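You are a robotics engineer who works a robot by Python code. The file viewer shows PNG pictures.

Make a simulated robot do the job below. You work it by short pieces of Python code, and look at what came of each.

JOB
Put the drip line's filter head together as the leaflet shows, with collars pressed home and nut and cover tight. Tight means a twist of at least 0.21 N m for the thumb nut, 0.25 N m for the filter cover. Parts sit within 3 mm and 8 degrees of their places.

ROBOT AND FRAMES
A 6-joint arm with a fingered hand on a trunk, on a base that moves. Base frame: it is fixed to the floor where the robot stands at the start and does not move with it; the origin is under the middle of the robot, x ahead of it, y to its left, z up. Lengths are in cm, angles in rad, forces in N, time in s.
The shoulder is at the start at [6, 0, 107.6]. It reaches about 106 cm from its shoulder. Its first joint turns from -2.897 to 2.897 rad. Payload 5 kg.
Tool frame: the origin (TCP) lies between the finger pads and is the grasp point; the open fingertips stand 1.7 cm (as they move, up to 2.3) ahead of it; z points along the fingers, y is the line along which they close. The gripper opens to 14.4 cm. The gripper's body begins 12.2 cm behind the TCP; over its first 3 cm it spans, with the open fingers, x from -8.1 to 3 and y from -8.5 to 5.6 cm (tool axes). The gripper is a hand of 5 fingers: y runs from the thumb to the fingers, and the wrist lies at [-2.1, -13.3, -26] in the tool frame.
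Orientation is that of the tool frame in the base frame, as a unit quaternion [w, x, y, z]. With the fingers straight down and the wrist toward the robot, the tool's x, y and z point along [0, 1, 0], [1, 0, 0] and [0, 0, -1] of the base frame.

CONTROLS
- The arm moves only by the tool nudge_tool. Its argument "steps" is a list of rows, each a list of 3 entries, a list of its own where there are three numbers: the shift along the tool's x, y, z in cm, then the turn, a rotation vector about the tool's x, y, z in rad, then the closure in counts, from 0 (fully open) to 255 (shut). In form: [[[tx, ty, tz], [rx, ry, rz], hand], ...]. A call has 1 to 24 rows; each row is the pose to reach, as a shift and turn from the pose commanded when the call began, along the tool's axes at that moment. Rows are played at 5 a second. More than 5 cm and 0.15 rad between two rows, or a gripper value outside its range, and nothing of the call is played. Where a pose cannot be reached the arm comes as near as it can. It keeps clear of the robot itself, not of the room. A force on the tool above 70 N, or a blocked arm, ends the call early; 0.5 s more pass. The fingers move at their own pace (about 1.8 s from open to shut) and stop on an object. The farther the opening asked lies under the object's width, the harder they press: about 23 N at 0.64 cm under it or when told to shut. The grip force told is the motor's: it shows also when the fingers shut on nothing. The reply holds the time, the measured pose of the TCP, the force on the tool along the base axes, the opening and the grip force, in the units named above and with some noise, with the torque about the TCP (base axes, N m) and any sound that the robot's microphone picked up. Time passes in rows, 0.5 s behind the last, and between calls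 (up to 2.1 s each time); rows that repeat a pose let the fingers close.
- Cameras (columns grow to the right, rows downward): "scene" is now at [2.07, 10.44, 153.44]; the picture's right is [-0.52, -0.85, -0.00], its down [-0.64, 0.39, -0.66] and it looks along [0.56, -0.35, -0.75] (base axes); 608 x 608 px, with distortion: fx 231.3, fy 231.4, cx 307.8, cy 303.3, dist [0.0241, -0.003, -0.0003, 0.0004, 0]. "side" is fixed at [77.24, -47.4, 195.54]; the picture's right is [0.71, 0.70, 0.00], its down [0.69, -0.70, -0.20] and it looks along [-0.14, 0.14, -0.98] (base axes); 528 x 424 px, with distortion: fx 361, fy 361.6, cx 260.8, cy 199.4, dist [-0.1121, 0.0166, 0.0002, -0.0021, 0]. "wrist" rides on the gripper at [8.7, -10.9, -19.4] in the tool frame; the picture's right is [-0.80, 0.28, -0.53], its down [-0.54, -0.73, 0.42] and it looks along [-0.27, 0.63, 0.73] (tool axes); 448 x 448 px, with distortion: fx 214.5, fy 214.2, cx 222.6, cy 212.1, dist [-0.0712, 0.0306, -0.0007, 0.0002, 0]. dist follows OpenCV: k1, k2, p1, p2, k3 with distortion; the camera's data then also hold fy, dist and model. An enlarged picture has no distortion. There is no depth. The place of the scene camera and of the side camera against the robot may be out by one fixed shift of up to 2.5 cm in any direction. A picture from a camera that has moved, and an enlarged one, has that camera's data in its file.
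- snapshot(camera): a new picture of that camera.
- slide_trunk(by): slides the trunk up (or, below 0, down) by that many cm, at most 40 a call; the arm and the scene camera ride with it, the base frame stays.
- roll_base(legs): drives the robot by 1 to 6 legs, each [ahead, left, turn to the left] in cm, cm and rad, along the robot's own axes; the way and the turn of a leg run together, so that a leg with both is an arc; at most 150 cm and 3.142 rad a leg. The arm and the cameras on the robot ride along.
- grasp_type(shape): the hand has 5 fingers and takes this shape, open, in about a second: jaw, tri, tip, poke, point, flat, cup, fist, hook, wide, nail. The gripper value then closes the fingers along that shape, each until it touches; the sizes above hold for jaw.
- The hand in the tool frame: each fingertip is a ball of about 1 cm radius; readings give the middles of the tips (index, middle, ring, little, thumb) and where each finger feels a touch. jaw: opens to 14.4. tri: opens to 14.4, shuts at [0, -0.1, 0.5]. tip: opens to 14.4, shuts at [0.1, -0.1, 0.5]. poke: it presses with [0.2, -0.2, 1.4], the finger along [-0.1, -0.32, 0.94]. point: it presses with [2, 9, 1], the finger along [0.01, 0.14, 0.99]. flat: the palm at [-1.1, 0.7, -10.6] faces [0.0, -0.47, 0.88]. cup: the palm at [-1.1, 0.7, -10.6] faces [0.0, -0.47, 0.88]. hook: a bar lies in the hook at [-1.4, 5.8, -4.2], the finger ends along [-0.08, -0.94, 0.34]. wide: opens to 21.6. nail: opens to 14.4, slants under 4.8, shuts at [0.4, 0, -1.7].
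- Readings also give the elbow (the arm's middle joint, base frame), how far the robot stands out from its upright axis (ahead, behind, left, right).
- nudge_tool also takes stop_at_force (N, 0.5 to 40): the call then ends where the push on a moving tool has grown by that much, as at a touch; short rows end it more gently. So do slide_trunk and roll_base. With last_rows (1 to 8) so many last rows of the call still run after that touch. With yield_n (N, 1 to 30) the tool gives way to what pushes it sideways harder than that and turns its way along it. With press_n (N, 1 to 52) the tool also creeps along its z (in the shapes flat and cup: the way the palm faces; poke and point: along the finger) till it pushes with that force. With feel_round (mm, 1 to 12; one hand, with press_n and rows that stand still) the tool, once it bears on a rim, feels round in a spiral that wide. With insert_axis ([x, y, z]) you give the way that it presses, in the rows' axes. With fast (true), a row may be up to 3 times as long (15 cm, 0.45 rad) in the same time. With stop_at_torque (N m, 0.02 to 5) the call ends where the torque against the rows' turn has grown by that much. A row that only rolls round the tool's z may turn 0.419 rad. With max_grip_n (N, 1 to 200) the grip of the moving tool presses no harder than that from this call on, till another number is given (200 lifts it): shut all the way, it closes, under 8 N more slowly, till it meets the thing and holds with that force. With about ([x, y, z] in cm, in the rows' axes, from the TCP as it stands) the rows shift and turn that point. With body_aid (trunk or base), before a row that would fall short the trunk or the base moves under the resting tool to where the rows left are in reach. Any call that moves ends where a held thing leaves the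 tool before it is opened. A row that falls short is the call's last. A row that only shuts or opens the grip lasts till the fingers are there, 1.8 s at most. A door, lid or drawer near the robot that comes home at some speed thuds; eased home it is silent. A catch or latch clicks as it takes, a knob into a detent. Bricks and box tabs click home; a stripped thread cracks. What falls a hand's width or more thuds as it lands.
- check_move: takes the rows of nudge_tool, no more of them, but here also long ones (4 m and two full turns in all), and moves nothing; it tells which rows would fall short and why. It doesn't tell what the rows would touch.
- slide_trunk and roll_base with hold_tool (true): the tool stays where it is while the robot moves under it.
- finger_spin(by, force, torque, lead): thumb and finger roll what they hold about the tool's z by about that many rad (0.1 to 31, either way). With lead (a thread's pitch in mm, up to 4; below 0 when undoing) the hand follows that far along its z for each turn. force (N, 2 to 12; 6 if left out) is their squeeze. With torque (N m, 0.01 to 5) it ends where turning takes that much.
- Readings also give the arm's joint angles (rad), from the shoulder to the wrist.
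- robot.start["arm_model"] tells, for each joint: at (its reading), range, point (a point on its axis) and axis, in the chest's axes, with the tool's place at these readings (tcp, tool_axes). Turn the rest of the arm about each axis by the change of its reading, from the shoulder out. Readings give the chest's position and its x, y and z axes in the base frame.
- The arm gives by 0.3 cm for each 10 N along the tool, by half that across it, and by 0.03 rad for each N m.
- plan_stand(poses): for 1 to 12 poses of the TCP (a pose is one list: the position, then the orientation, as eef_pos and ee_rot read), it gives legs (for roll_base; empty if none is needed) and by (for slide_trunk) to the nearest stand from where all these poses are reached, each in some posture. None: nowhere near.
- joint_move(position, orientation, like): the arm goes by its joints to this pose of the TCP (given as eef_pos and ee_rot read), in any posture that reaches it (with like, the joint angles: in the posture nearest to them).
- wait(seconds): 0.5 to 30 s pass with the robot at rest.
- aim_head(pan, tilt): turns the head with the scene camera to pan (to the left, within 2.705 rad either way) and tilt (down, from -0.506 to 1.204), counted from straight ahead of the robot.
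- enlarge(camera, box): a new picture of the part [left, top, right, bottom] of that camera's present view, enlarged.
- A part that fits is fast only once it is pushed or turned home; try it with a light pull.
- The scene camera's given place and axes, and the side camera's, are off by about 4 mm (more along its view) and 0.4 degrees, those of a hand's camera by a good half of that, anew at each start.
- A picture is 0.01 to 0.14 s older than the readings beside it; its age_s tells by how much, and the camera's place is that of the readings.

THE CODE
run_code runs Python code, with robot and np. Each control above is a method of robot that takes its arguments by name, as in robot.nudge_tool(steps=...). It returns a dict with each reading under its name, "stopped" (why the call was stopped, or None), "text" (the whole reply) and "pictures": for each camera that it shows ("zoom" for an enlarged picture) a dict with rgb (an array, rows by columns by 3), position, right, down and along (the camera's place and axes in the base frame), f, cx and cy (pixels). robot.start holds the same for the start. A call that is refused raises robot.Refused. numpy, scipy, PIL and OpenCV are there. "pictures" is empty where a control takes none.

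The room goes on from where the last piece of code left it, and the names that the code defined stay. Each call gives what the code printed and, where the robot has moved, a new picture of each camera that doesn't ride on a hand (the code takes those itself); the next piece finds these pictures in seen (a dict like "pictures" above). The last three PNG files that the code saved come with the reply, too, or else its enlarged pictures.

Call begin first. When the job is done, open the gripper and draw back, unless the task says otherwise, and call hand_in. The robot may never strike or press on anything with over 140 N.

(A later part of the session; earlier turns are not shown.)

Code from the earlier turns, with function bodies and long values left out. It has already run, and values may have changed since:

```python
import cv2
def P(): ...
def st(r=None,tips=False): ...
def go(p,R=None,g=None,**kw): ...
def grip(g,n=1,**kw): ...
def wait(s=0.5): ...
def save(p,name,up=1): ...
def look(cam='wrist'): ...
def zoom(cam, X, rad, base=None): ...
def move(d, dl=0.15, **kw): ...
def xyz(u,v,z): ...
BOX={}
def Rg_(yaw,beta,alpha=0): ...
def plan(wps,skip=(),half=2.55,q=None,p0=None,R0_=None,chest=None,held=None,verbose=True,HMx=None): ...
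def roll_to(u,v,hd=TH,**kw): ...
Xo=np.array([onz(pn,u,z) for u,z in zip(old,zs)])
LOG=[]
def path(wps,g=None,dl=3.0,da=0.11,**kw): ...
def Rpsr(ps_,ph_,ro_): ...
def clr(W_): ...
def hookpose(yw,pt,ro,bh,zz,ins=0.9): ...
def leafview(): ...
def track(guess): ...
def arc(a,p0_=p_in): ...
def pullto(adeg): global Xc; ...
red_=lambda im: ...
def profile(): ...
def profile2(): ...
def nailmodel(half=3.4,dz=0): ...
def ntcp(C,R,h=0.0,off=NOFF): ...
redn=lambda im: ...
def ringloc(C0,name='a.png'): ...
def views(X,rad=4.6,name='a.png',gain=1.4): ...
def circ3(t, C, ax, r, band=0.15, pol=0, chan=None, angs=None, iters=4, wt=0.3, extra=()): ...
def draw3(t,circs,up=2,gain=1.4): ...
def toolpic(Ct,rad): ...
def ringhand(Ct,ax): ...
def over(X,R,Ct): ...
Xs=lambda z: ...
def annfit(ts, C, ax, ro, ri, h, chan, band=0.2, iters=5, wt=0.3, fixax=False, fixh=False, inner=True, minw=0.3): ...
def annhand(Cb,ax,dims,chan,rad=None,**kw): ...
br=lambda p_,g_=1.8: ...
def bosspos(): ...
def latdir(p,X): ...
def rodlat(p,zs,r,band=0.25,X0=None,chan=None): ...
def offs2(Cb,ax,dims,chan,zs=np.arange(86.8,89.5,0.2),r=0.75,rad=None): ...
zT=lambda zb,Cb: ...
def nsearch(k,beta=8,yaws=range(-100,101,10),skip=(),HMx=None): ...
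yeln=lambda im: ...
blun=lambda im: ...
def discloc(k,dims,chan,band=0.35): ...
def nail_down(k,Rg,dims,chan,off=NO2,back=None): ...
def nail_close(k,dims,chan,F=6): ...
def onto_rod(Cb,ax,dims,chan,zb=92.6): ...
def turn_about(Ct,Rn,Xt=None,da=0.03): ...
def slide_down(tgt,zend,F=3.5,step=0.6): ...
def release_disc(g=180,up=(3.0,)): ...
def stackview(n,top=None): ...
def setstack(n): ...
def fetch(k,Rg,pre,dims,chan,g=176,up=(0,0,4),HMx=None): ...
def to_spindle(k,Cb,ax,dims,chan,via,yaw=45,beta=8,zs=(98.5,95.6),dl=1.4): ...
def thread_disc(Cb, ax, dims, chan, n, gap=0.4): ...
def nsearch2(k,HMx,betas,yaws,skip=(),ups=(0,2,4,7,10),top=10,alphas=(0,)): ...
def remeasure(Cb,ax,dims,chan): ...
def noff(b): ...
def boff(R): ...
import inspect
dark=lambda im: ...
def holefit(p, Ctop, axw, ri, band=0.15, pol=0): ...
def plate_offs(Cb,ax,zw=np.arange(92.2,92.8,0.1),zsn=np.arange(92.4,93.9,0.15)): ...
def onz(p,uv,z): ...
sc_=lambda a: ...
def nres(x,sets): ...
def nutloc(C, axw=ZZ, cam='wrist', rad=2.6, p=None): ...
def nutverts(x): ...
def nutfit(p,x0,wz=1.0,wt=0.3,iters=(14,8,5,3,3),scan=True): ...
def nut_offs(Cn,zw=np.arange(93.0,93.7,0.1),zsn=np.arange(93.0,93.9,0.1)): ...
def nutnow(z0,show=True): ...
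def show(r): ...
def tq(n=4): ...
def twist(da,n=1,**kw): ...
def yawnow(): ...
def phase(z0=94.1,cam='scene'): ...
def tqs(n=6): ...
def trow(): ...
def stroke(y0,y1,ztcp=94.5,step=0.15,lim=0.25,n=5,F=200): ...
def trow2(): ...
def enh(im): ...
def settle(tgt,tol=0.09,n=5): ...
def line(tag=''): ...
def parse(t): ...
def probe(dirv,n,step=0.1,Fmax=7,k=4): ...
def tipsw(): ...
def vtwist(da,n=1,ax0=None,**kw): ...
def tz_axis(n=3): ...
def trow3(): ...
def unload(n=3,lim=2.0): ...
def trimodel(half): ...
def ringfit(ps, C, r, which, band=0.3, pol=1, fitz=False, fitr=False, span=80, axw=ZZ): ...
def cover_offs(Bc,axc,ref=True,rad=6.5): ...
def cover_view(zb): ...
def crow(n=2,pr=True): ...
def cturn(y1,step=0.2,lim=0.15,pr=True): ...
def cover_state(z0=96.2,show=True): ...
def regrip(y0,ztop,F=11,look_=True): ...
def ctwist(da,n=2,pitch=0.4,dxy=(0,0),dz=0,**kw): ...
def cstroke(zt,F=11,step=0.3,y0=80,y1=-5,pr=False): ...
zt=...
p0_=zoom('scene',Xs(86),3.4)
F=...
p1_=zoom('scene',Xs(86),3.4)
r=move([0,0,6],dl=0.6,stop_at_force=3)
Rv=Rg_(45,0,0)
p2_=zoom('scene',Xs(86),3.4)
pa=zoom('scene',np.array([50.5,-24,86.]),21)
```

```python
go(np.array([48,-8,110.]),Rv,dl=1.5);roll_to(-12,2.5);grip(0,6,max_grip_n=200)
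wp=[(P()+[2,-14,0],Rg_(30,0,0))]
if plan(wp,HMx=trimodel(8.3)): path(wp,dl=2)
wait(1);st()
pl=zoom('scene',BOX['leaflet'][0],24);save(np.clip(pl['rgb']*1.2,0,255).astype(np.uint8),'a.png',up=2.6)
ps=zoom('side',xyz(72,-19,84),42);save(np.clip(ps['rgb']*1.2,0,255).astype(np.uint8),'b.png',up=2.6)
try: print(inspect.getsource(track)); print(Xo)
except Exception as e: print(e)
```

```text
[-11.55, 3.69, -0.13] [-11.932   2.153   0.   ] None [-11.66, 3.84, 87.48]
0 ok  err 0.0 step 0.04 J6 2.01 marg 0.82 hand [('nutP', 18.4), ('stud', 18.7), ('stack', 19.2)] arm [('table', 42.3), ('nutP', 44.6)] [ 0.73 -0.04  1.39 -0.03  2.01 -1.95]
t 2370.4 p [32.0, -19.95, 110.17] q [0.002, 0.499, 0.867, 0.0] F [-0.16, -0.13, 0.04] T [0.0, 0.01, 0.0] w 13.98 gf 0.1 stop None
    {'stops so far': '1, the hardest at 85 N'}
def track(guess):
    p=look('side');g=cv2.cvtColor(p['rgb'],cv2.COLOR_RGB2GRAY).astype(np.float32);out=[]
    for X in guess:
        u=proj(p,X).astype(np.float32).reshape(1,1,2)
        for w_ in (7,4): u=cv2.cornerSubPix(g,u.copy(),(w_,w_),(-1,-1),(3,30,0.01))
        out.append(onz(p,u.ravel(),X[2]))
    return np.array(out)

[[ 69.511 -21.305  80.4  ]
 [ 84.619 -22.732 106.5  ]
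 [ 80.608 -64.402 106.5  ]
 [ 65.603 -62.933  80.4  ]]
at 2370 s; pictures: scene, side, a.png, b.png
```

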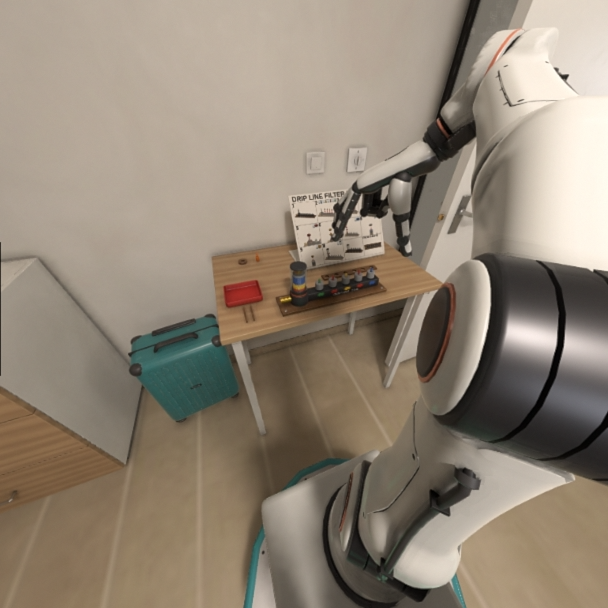

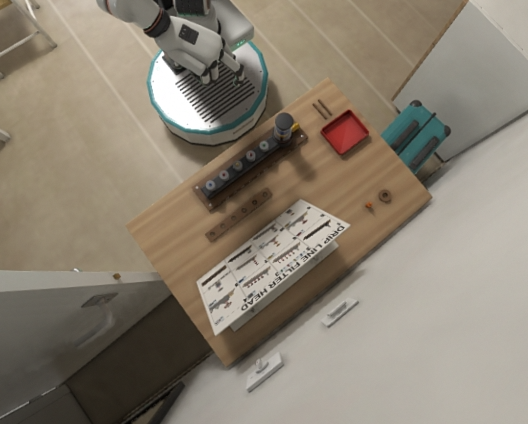

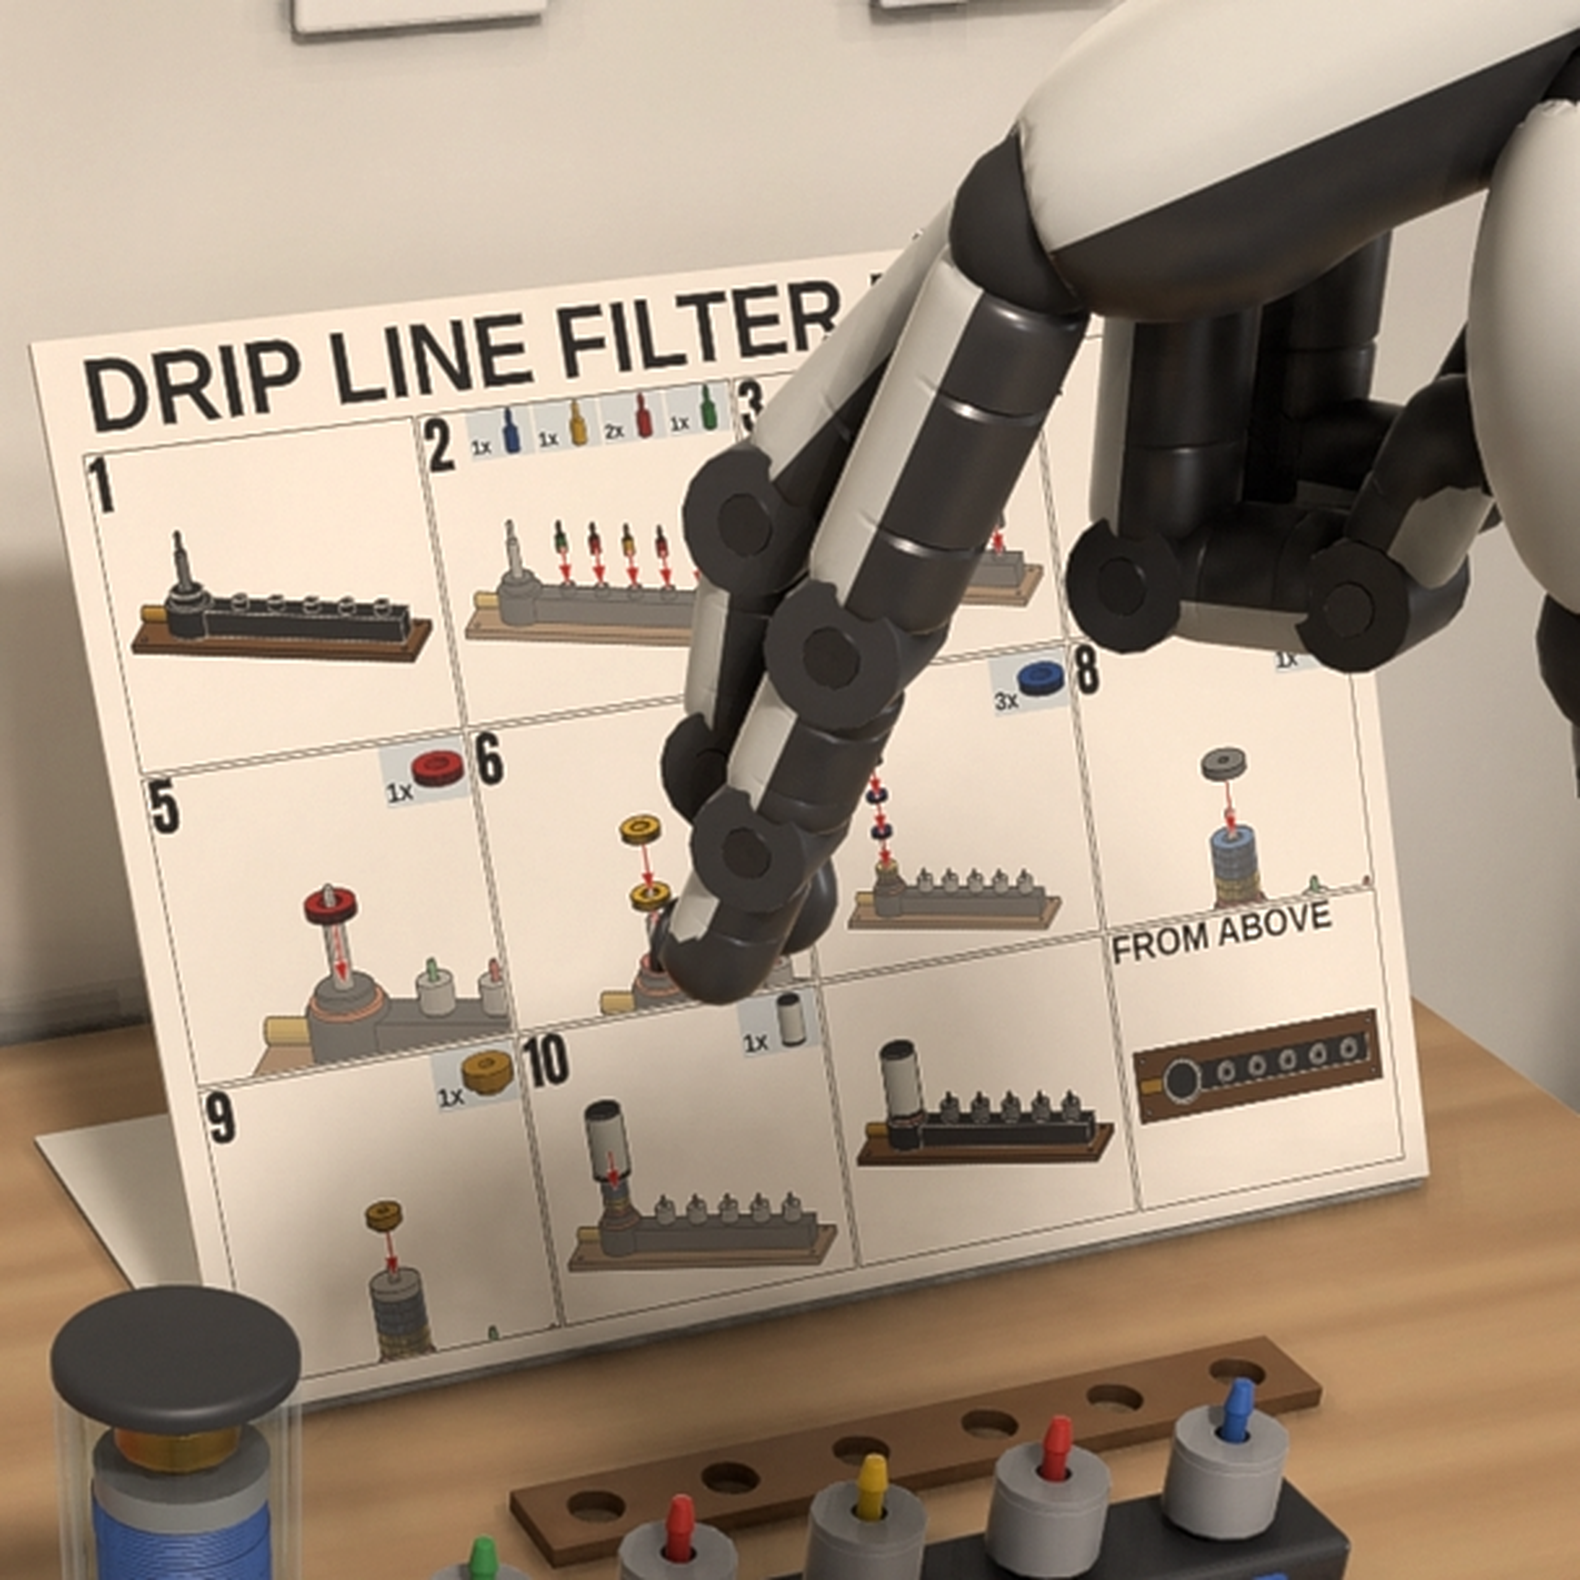

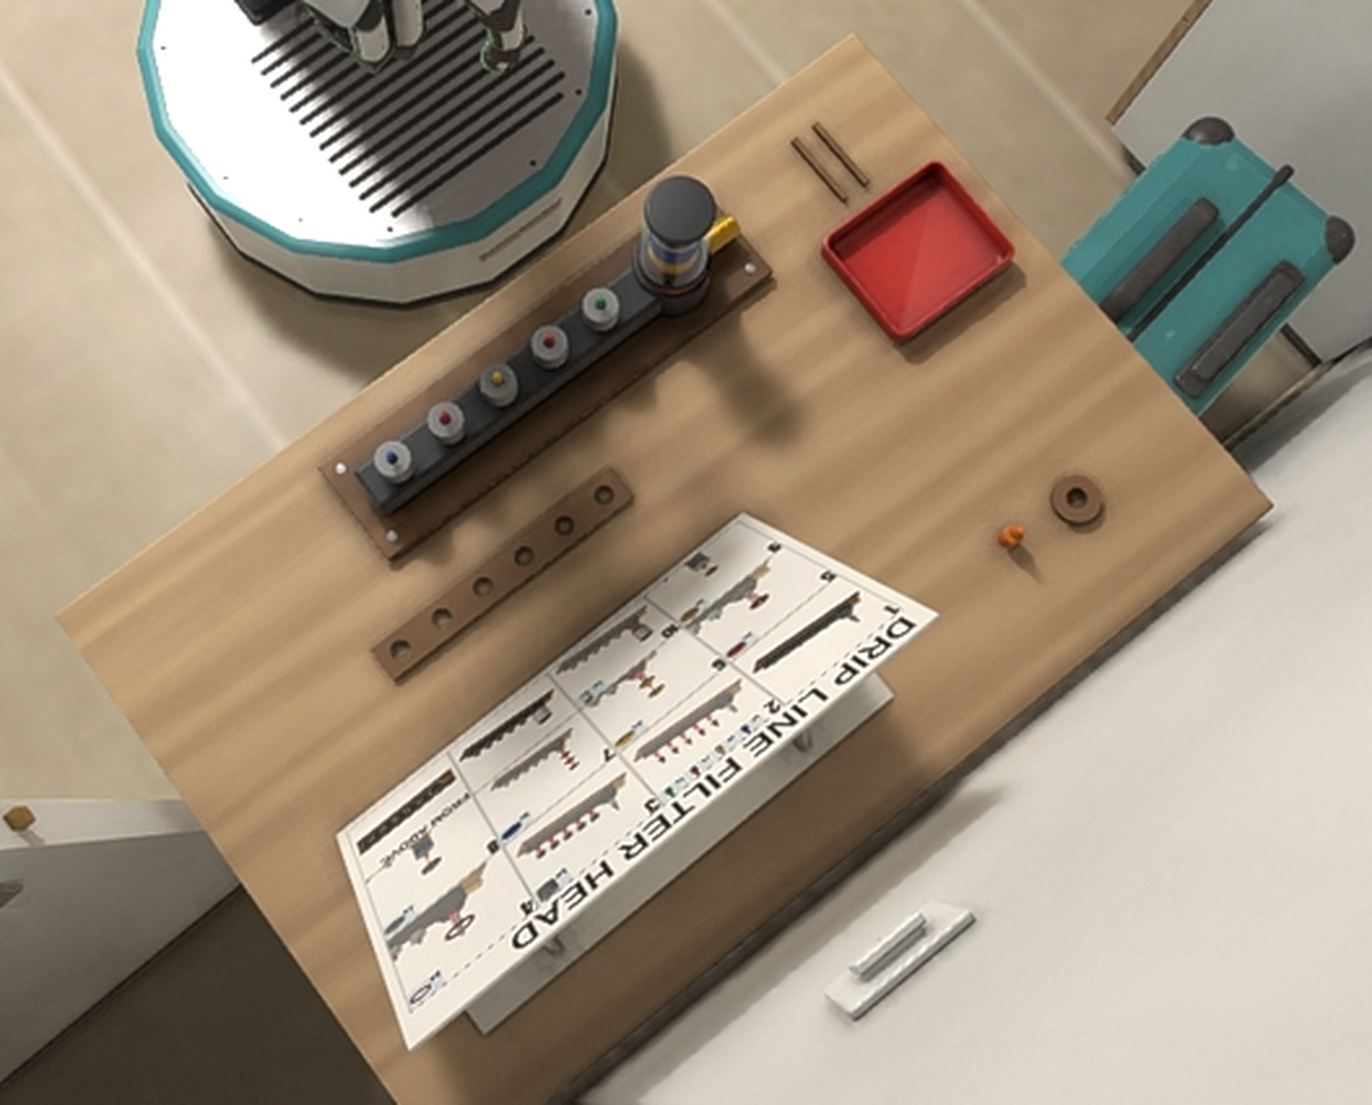

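```python
print((track(Xo[:3]+[0.5,-0.2,0])-Xo[:3])[:,:2].round(2))
a0=robot.start['pictures']['side']['rgb'];a1=look('side')['rgb']
save(np.hstack([cv2.resize(a_,None,fx=1.85,fy=1.85,interpolation=cv2.INTER_CUBIC) for a_ in (a0,a1)]),'a.png')
```

```text
[[ 0.87 -0.14]
 [ 0.43 -2.19]
 [-0.12 -0.4 ]]
at 2370 s; pictures: a.png
```

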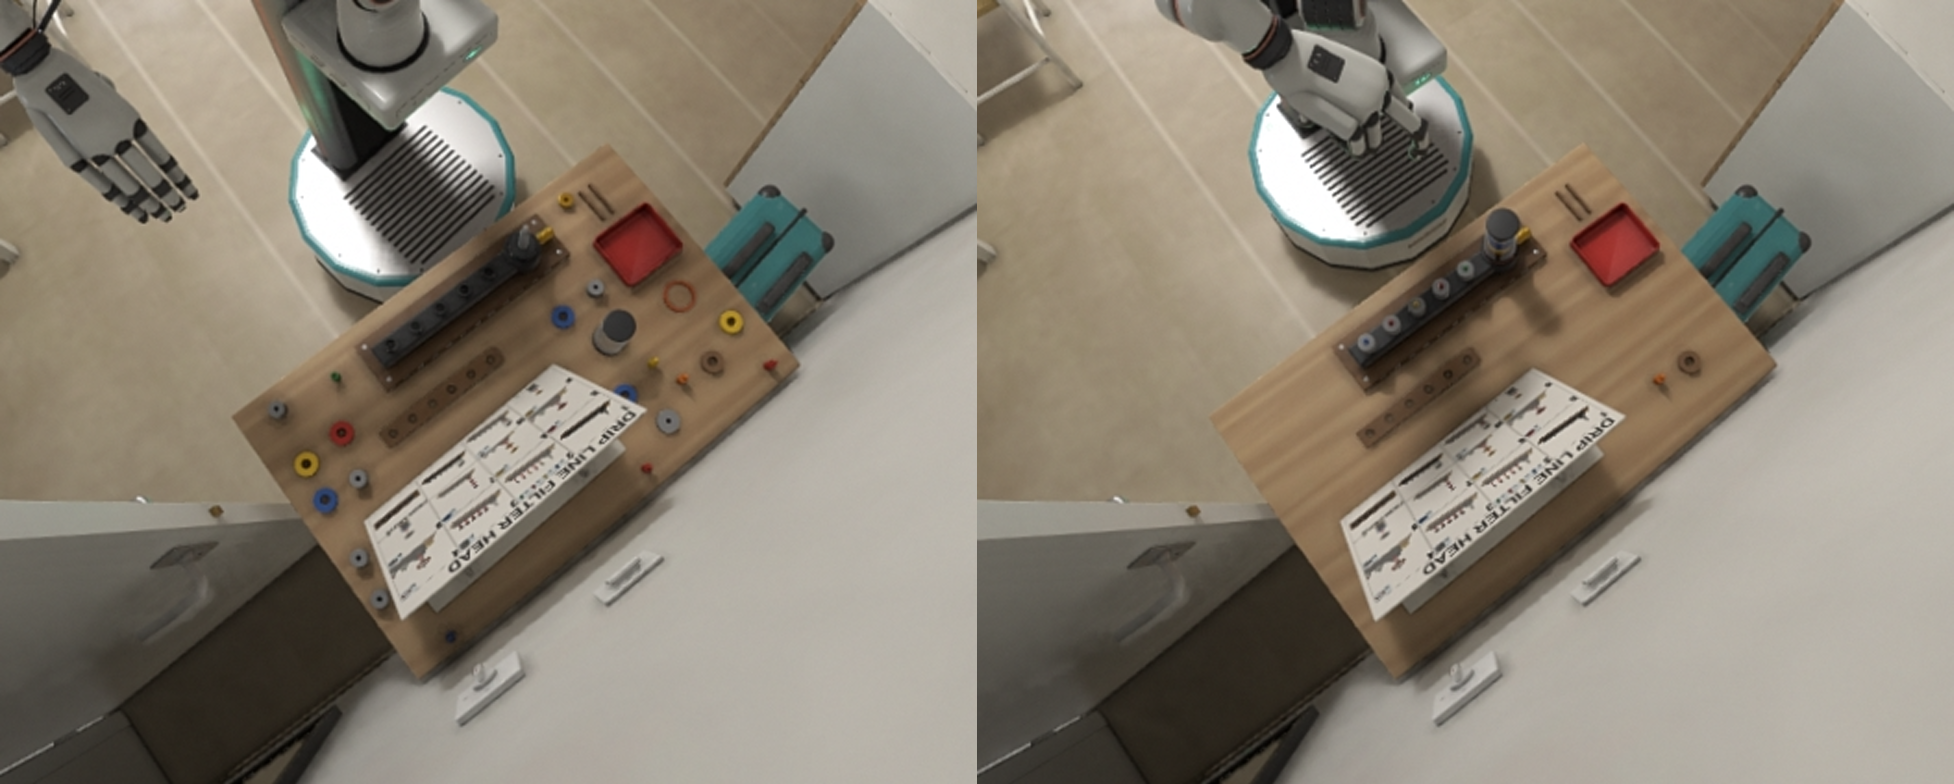

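Request:
hand_in()

```text
Handed in.
```

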